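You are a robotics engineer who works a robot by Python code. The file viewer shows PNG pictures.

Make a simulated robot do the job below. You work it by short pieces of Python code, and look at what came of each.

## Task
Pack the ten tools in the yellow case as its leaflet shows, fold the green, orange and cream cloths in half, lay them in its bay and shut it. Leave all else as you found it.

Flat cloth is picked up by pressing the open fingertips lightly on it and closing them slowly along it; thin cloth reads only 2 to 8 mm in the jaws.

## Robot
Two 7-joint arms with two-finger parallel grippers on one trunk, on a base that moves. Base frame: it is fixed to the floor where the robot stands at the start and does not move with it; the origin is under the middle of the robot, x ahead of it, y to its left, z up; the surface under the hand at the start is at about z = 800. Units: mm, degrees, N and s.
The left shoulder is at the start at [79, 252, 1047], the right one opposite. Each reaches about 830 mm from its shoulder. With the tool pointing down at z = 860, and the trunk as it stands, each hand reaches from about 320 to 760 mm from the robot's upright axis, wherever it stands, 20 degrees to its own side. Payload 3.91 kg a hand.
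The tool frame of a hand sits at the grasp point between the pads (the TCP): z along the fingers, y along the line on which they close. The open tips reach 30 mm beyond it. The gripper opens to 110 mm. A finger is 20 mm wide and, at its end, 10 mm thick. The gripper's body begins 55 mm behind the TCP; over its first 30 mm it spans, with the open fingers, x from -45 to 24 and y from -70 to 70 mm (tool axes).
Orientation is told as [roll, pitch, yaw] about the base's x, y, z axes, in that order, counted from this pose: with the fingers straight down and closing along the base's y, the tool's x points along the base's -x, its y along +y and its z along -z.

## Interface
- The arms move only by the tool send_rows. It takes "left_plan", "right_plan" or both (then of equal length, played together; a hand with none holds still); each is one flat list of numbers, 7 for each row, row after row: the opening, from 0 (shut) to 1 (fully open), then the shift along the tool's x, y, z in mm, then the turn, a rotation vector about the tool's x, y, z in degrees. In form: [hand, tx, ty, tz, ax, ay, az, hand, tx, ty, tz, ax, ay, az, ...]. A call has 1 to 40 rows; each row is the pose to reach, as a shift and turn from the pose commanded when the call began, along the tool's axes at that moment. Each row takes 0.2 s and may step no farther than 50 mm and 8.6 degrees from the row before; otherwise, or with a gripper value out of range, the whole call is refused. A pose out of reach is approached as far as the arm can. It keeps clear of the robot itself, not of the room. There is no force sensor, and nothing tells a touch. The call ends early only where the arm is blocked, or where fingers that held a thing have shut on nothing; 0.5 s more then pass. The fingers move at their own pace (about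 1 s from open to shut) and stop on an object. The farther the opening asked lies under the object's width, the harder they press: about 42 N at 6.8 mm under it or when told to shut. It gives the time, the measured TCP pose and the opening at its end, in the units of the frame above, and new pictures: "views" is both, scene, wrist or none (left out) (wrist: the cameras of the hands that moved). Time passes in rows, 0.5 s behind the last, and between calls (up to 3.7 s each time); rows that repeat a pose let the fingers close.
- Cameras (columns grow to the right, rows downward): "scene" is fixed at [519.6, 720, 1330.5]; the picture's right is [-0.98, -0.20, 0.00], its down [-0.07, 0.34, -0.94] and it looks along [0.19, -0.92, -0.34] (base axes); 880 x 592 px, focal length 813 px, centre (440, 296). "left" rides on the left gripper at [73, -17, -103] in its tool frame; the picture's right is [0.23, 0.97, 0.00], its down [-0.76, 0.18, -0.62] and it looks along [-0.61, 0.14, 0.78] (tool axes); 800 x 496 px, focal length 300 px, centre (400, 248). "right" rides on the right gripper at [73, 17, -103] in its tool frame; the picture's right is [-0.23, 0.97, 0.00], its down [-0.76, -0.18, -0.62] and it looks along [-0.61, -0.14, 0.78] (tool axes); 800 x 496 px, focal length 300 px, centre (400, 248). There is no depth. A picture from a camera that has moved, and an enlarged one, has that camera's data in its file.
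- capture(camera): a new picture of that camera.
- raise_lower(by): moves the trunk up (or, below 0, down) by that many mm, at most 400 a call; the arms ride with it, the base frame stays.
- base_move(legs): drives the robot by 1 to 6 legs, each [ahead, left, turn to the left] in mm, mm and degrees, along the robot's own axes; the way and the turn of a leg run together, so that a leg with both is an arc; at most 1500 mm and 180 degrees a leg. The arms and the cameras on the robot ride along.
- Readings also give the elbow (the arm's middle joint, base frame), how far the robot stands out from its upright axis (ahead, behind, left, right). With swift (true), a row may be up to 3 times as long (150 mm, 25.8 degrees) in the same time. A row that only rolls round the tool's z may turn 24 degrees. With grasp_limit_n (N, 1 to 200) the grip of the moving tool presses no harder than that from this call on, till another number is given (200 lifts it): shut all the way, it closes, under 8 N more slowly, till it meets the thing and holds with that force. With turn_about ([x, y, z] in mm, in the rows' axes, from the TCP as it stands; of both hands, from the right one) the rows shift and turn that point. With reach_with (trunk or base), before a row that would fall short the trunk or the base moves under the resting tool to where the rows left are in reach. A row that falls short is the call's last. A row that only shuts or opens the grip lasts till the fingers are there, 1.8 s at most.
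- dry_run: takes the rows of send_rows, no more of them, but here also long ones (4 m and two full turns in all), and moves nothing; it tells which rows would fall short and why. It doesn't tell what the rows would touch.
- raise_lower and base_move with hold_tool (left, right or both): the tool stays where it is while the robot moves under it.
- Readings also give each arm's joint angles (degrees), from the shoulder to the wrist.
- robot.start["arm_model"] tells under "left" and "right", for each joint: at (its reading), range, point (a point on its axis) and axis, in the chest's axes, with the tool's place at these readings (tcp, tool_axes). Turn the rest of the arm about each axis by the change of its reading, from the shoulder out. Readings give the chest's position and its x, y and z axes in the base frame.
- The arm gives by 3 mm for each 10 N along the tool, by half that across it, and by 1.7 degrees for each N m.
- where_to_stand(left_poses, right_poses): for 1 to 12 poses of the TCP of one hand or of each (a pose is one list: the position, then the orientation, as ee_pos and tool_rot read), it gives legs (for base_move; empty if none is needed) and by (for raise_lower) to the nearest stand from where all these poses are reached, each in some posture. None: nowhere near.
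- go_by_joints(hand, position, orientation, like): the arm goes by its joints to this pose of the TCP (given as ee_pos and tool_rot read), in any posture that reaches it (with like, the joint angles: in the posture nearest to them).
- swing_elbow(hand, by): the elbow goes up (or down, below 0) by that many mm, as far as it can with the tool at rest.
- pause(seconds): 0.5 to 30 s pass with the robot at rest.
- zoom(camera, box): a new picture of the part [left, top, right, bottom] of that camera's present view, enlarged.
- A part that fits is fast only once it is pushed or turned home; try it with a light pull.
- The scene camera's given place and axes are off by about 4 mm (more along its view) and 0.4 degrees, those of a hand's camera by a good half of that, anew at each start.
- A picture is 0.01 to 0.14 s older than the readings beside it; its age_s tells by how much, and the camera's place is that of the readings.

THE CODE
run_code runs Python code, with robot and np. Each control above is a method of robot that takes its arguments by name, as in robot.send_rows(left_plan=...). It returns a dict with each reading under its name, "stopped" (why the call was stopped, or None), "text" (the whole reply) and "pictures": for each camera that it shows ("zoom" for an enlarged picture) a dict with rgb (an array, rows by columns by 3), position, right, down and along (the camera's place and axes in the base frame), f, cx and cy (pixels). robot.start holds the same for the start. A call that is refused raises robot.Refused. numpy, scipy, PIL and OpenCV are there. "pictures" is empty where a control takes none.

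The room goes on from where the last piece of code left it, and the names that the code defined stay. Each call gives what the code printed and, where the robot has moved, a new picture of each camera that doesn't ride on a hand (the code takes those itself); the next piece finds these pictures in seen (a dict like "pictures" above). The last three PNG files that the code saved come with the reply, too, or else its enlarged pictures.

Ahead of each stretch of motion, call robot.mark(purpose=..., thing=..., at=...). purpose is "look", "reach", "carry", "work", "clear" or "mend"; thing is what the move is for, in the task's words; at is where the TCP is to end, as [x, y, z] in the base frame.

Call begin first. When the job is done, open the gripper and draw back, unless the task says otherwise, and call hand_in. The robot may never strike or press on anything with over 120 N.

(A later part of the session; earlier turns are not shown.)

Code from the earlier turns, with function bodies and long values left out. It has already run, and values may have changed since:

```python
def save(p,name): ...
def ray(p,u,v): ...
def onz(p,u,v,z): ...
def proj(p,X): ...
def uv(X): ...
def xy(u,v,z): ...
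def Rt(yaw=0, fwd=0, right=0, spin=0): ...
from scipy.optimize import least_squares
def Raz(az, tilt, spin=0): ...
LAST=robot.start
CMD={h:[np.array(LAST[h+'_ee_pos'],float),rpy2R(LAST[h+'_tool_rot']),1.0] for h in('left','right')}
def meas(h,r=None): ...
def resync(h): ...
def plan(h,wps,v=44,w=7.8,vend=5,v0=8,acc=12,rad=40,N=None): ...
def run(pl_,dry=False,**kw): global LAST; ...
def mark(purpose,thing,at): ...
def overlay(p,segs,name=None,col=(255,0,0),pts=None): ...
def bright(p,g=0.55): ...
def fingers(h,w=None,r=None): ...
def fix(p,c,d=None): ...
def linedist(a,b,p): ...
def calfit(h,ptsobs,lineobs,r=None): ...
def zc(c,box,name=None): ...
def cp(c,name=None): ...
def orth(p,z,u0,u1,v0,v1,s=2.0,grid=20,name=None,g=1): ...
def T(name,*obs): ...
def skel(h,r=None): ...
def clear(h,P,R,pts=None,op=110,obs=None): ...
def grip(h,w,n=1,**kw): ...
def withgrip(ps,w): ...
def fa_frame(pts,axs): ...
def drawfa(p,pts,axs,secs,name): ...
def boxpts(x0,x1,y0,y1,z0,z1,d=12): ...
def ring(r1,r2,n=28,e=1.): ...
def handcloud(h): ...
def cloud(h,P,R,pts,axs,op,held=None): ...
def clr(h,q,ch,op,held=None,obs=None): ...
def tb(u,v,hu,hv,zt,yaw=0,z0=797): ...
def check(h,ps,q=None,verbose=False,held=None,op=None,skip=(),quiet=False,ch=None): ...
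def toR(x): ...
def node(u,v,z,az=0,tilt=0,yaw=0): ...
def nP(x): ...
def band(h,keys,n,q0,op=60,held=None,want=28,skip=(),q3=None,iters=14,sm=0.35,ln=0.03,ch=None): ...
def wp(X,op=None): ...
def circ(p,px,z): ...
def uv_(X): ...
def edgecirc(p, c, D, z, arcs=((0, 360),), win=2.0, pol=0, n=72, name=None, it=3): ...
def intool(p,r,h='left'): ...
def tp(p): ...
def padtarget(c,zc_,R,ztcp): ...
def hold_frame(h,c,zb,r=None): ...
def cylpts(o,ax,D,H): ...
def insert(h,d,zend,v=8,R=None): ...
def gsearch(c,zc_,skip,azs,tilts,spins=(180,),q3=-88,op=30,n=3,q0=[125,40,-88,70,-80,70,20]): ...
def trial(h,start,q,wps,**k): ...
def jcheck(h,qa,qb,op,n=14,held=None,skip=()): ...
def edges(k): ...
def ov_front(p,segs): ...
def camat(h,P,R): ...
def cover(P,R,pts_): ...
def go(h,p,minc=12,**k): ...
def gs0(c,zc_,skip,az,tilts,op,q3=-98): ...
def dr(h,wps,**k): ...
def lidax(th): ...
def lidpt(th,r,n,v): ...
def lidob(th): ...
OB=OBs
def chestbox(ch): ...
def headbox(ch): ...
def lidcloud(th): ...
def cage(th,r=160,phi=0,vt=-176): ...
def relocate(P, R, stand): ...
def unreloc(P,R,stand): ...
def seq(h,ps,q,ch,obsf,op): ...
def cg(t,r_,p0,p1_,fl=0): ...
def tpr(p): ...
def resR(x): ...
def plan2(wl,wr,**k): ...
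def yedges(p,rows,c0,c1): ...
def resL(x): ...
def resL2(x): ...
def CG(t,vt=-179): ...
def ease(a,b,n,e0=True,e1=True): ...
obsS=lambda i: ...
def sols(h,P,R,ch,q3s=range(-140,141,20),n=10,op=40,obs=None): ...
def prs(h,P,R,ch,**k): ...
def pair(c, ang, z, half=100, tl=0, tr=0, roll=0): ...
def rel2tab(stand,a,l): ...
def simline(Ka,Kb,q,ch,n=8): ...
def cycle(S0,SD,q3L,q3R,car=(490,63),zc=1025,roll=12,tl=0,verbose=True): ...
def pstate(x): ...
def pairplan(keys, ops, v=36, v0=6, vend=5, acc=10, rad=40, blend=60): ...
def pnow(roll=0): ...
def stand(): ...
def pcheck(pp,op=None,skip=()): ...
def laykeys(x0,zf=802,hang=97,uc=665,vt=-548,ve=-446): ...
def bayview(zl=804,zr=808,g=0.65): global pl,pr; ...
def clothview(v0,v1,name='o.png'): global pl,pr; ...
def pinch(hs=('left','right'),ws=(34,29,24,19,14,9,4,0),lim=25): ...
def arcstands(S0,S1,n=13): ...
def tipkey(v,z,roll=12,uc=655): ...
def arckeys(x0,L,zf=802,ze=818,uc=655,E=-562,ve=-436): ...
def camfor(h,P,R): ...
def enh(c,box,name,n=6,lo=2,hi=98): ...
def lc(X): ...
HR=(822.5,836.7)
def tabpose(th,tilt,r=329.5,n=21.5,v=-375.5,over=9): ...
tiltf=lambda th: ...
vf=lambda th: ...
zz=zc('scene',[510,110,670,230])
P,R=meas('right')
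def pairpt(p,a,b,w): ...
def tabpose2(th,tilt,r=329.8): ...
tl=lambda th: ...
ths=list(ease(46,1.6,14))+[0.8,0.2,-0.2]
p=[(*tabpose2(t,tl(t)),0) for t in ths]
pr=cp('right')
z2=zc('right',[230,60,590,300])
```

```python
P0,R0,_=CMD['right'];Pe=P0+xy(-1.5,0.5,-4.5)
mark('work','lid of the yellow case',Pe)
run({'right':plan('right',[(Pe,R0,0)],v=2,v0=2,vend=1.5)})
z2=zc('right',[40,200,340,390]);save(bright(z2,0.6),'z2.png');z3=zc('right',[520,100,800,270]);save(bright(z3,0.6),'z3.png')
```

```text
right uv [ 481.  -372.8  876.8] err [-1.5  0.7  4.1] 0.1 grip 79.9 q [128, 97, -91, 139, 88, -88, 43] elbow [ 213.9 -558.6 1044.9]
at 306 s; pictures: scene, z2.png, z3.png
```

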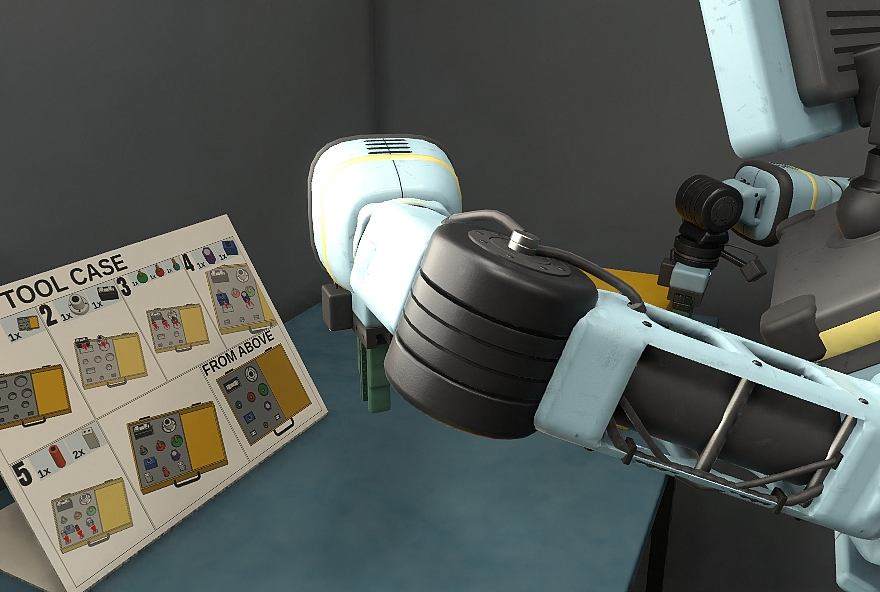

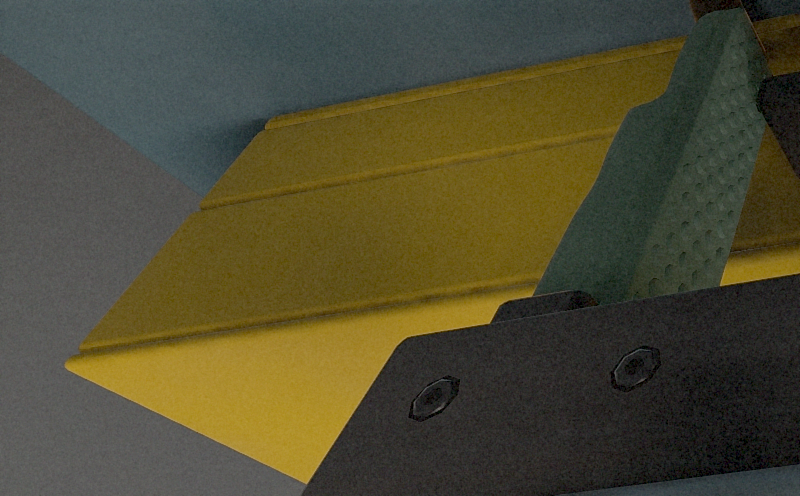

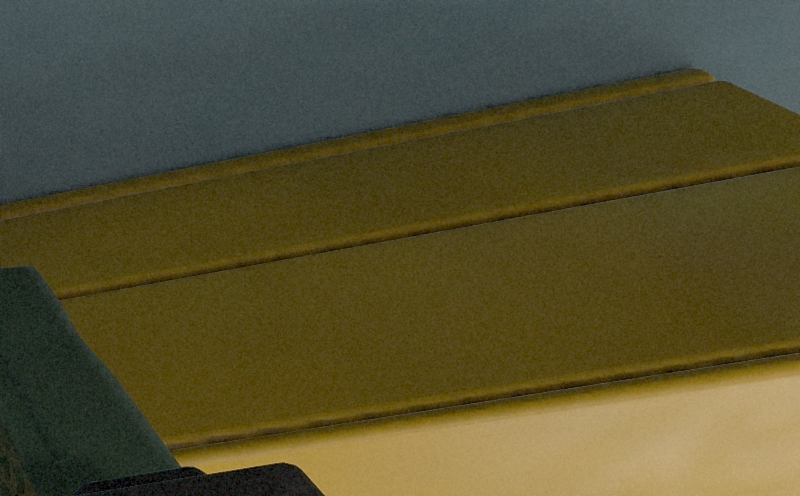

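```python
Pm=meas('right')[0];R0=CMD['right'][1];PL0,RL0,_=CMD['left']
run({'right':[(Pm,R0,0),(Pm,R0,102/110)]})
for k in('lidback','lidL','lidR','lidT','lidB','tab'):OB[k]=lidob(0)[k]
Pe=xy(505,-355,1045);PLe=xy(620,265,1030)
pp=plan2([(PLe,Rt(30),90)],[(Pm+[0,0,55],R0,102),(Pe,Raz(0,7,0),102)],v=30,v0=6,vend=5,rad=20)
pcheck(pp,skip=('tab',));print(run(pp,dry=True))
mark('clear','lid of the yellow case',Pe)
run(pp)
pr=cp('right');save(bright(pr,0.75),'r.png');save(cp('left'),'l.png');zz=zc('scene',[380,220,720,450],'z.png')
```

```text
right uv [ 480.7 -373.2  876.7] err [-0.4 -0.4 -0.1] 0.1 grip 101.9 q [128, 97, -91, 139, 88, -88, 42] elbow [ 212.9 -558.8 1045. ]
rows 8 min clear ((162.0, 'table'), 0) max err 0.0 min margin 17 end q [153, 48, -99, 105, -67, 98, -92] elbow [ 434.4  505.7 1166. ]
rows 8 min clear ((13.7, 'lidT'), 0) max err 0.0 min margin 3 end q [144, 81, -74, 126, 110, -112, 49] elbow [ 294.4 -548.5 1082.8]
every row is in reach
left uv [ 620.3  264.3 1029.8] err [ 0.1 -0.7 -0.2] 0.17 grip 90.0 q [153, 48, -98, 105, -67, 98, -92] elbow [ 434.5  505.4 1165.2]
right uv [ 505.6 -355.5 1045.1] err [ 0.4 -0.6  0.1] 0.25 grip 101.9 q [145, 81, -75, 126, 110, -112, 49] elbow [ 295.5 -548.2 1082.9]
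at 309 s; pictures: scene, r.png, l.png, z.png
```

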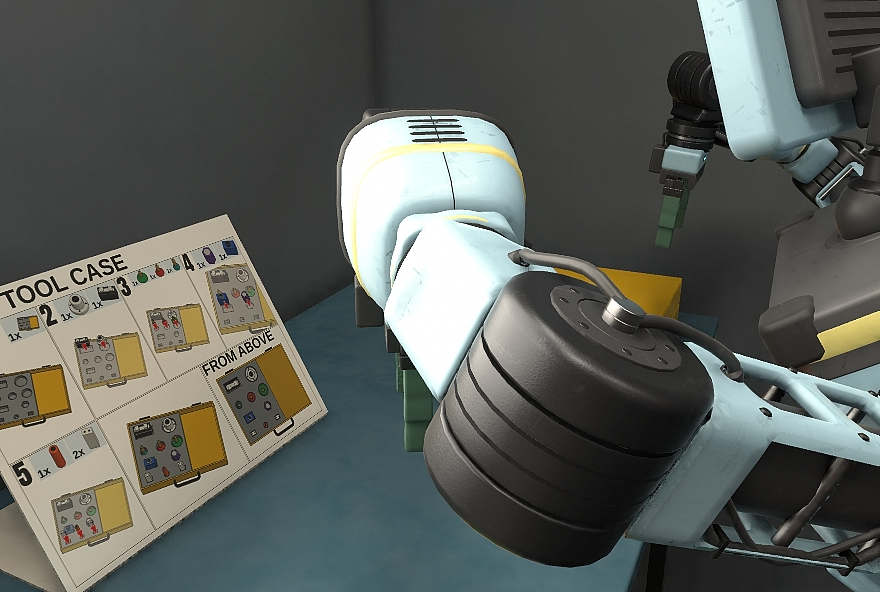

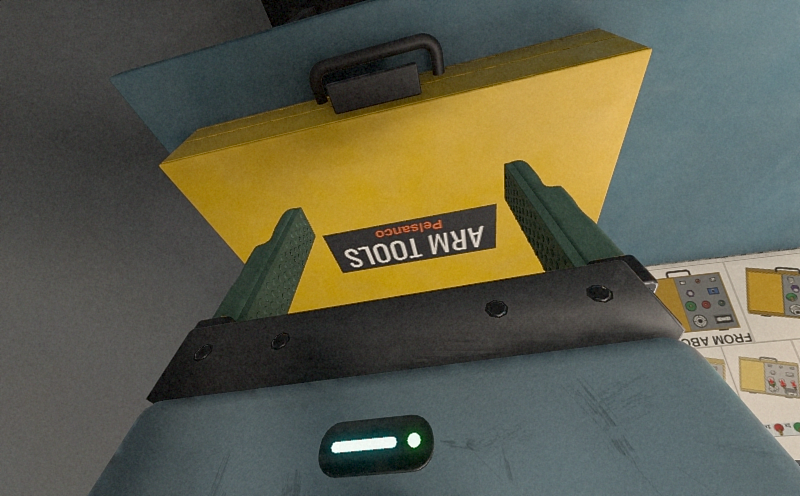

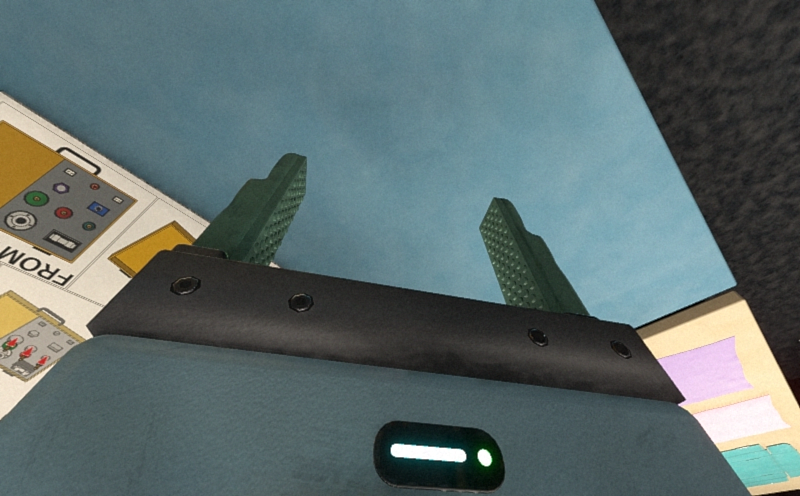

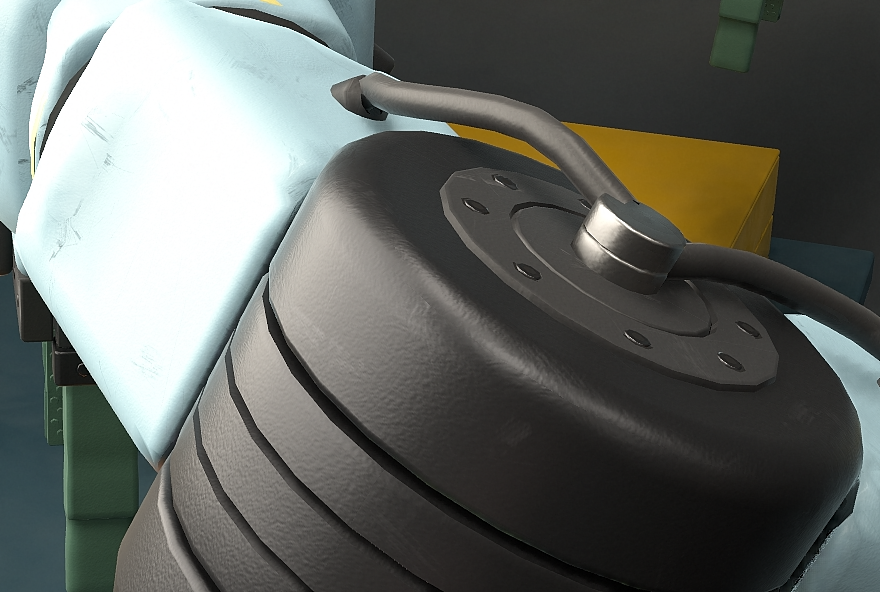

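```python
for px in[(160,165),(652,49)]:print(uv(onz(pr,*px,881.3)))
for px in[(200,128),(598,29)]:print(uv(onz(pr,*px,800)))
z2=zc('right',[140,90,340,210]);save(bright(z2,0.6),'z2.png');z3=zc('right',[460,10,680,130]);save(bright(z3,0.6),'z3.png')
```

```text
[ 508.5 -584.6  881.3]
[ 514.7 -159.3  881.3]
[ 509. -583.  800.]
[ 515.4 -159.9  800. ]
at 309 s; pictures: z2.png, z3.png
```

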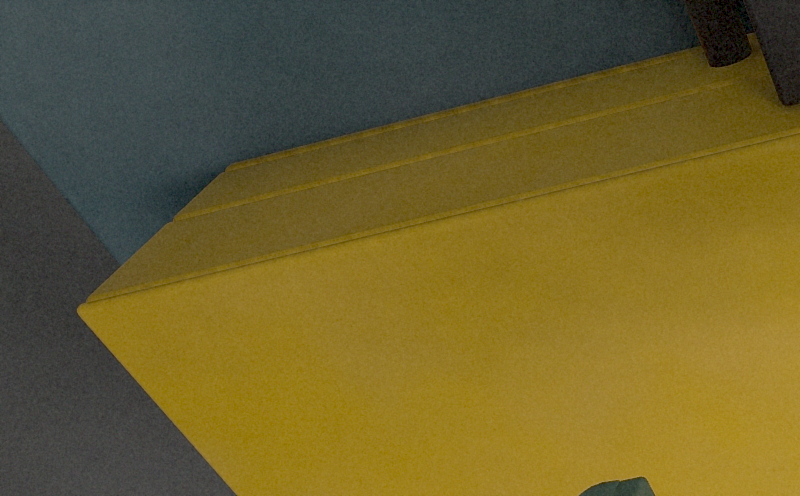

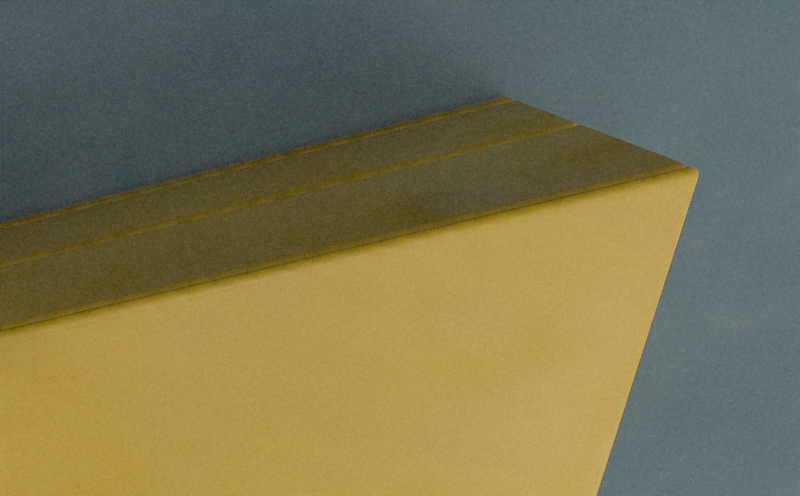

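Request:
hand_in()

```text
Handed in.
```

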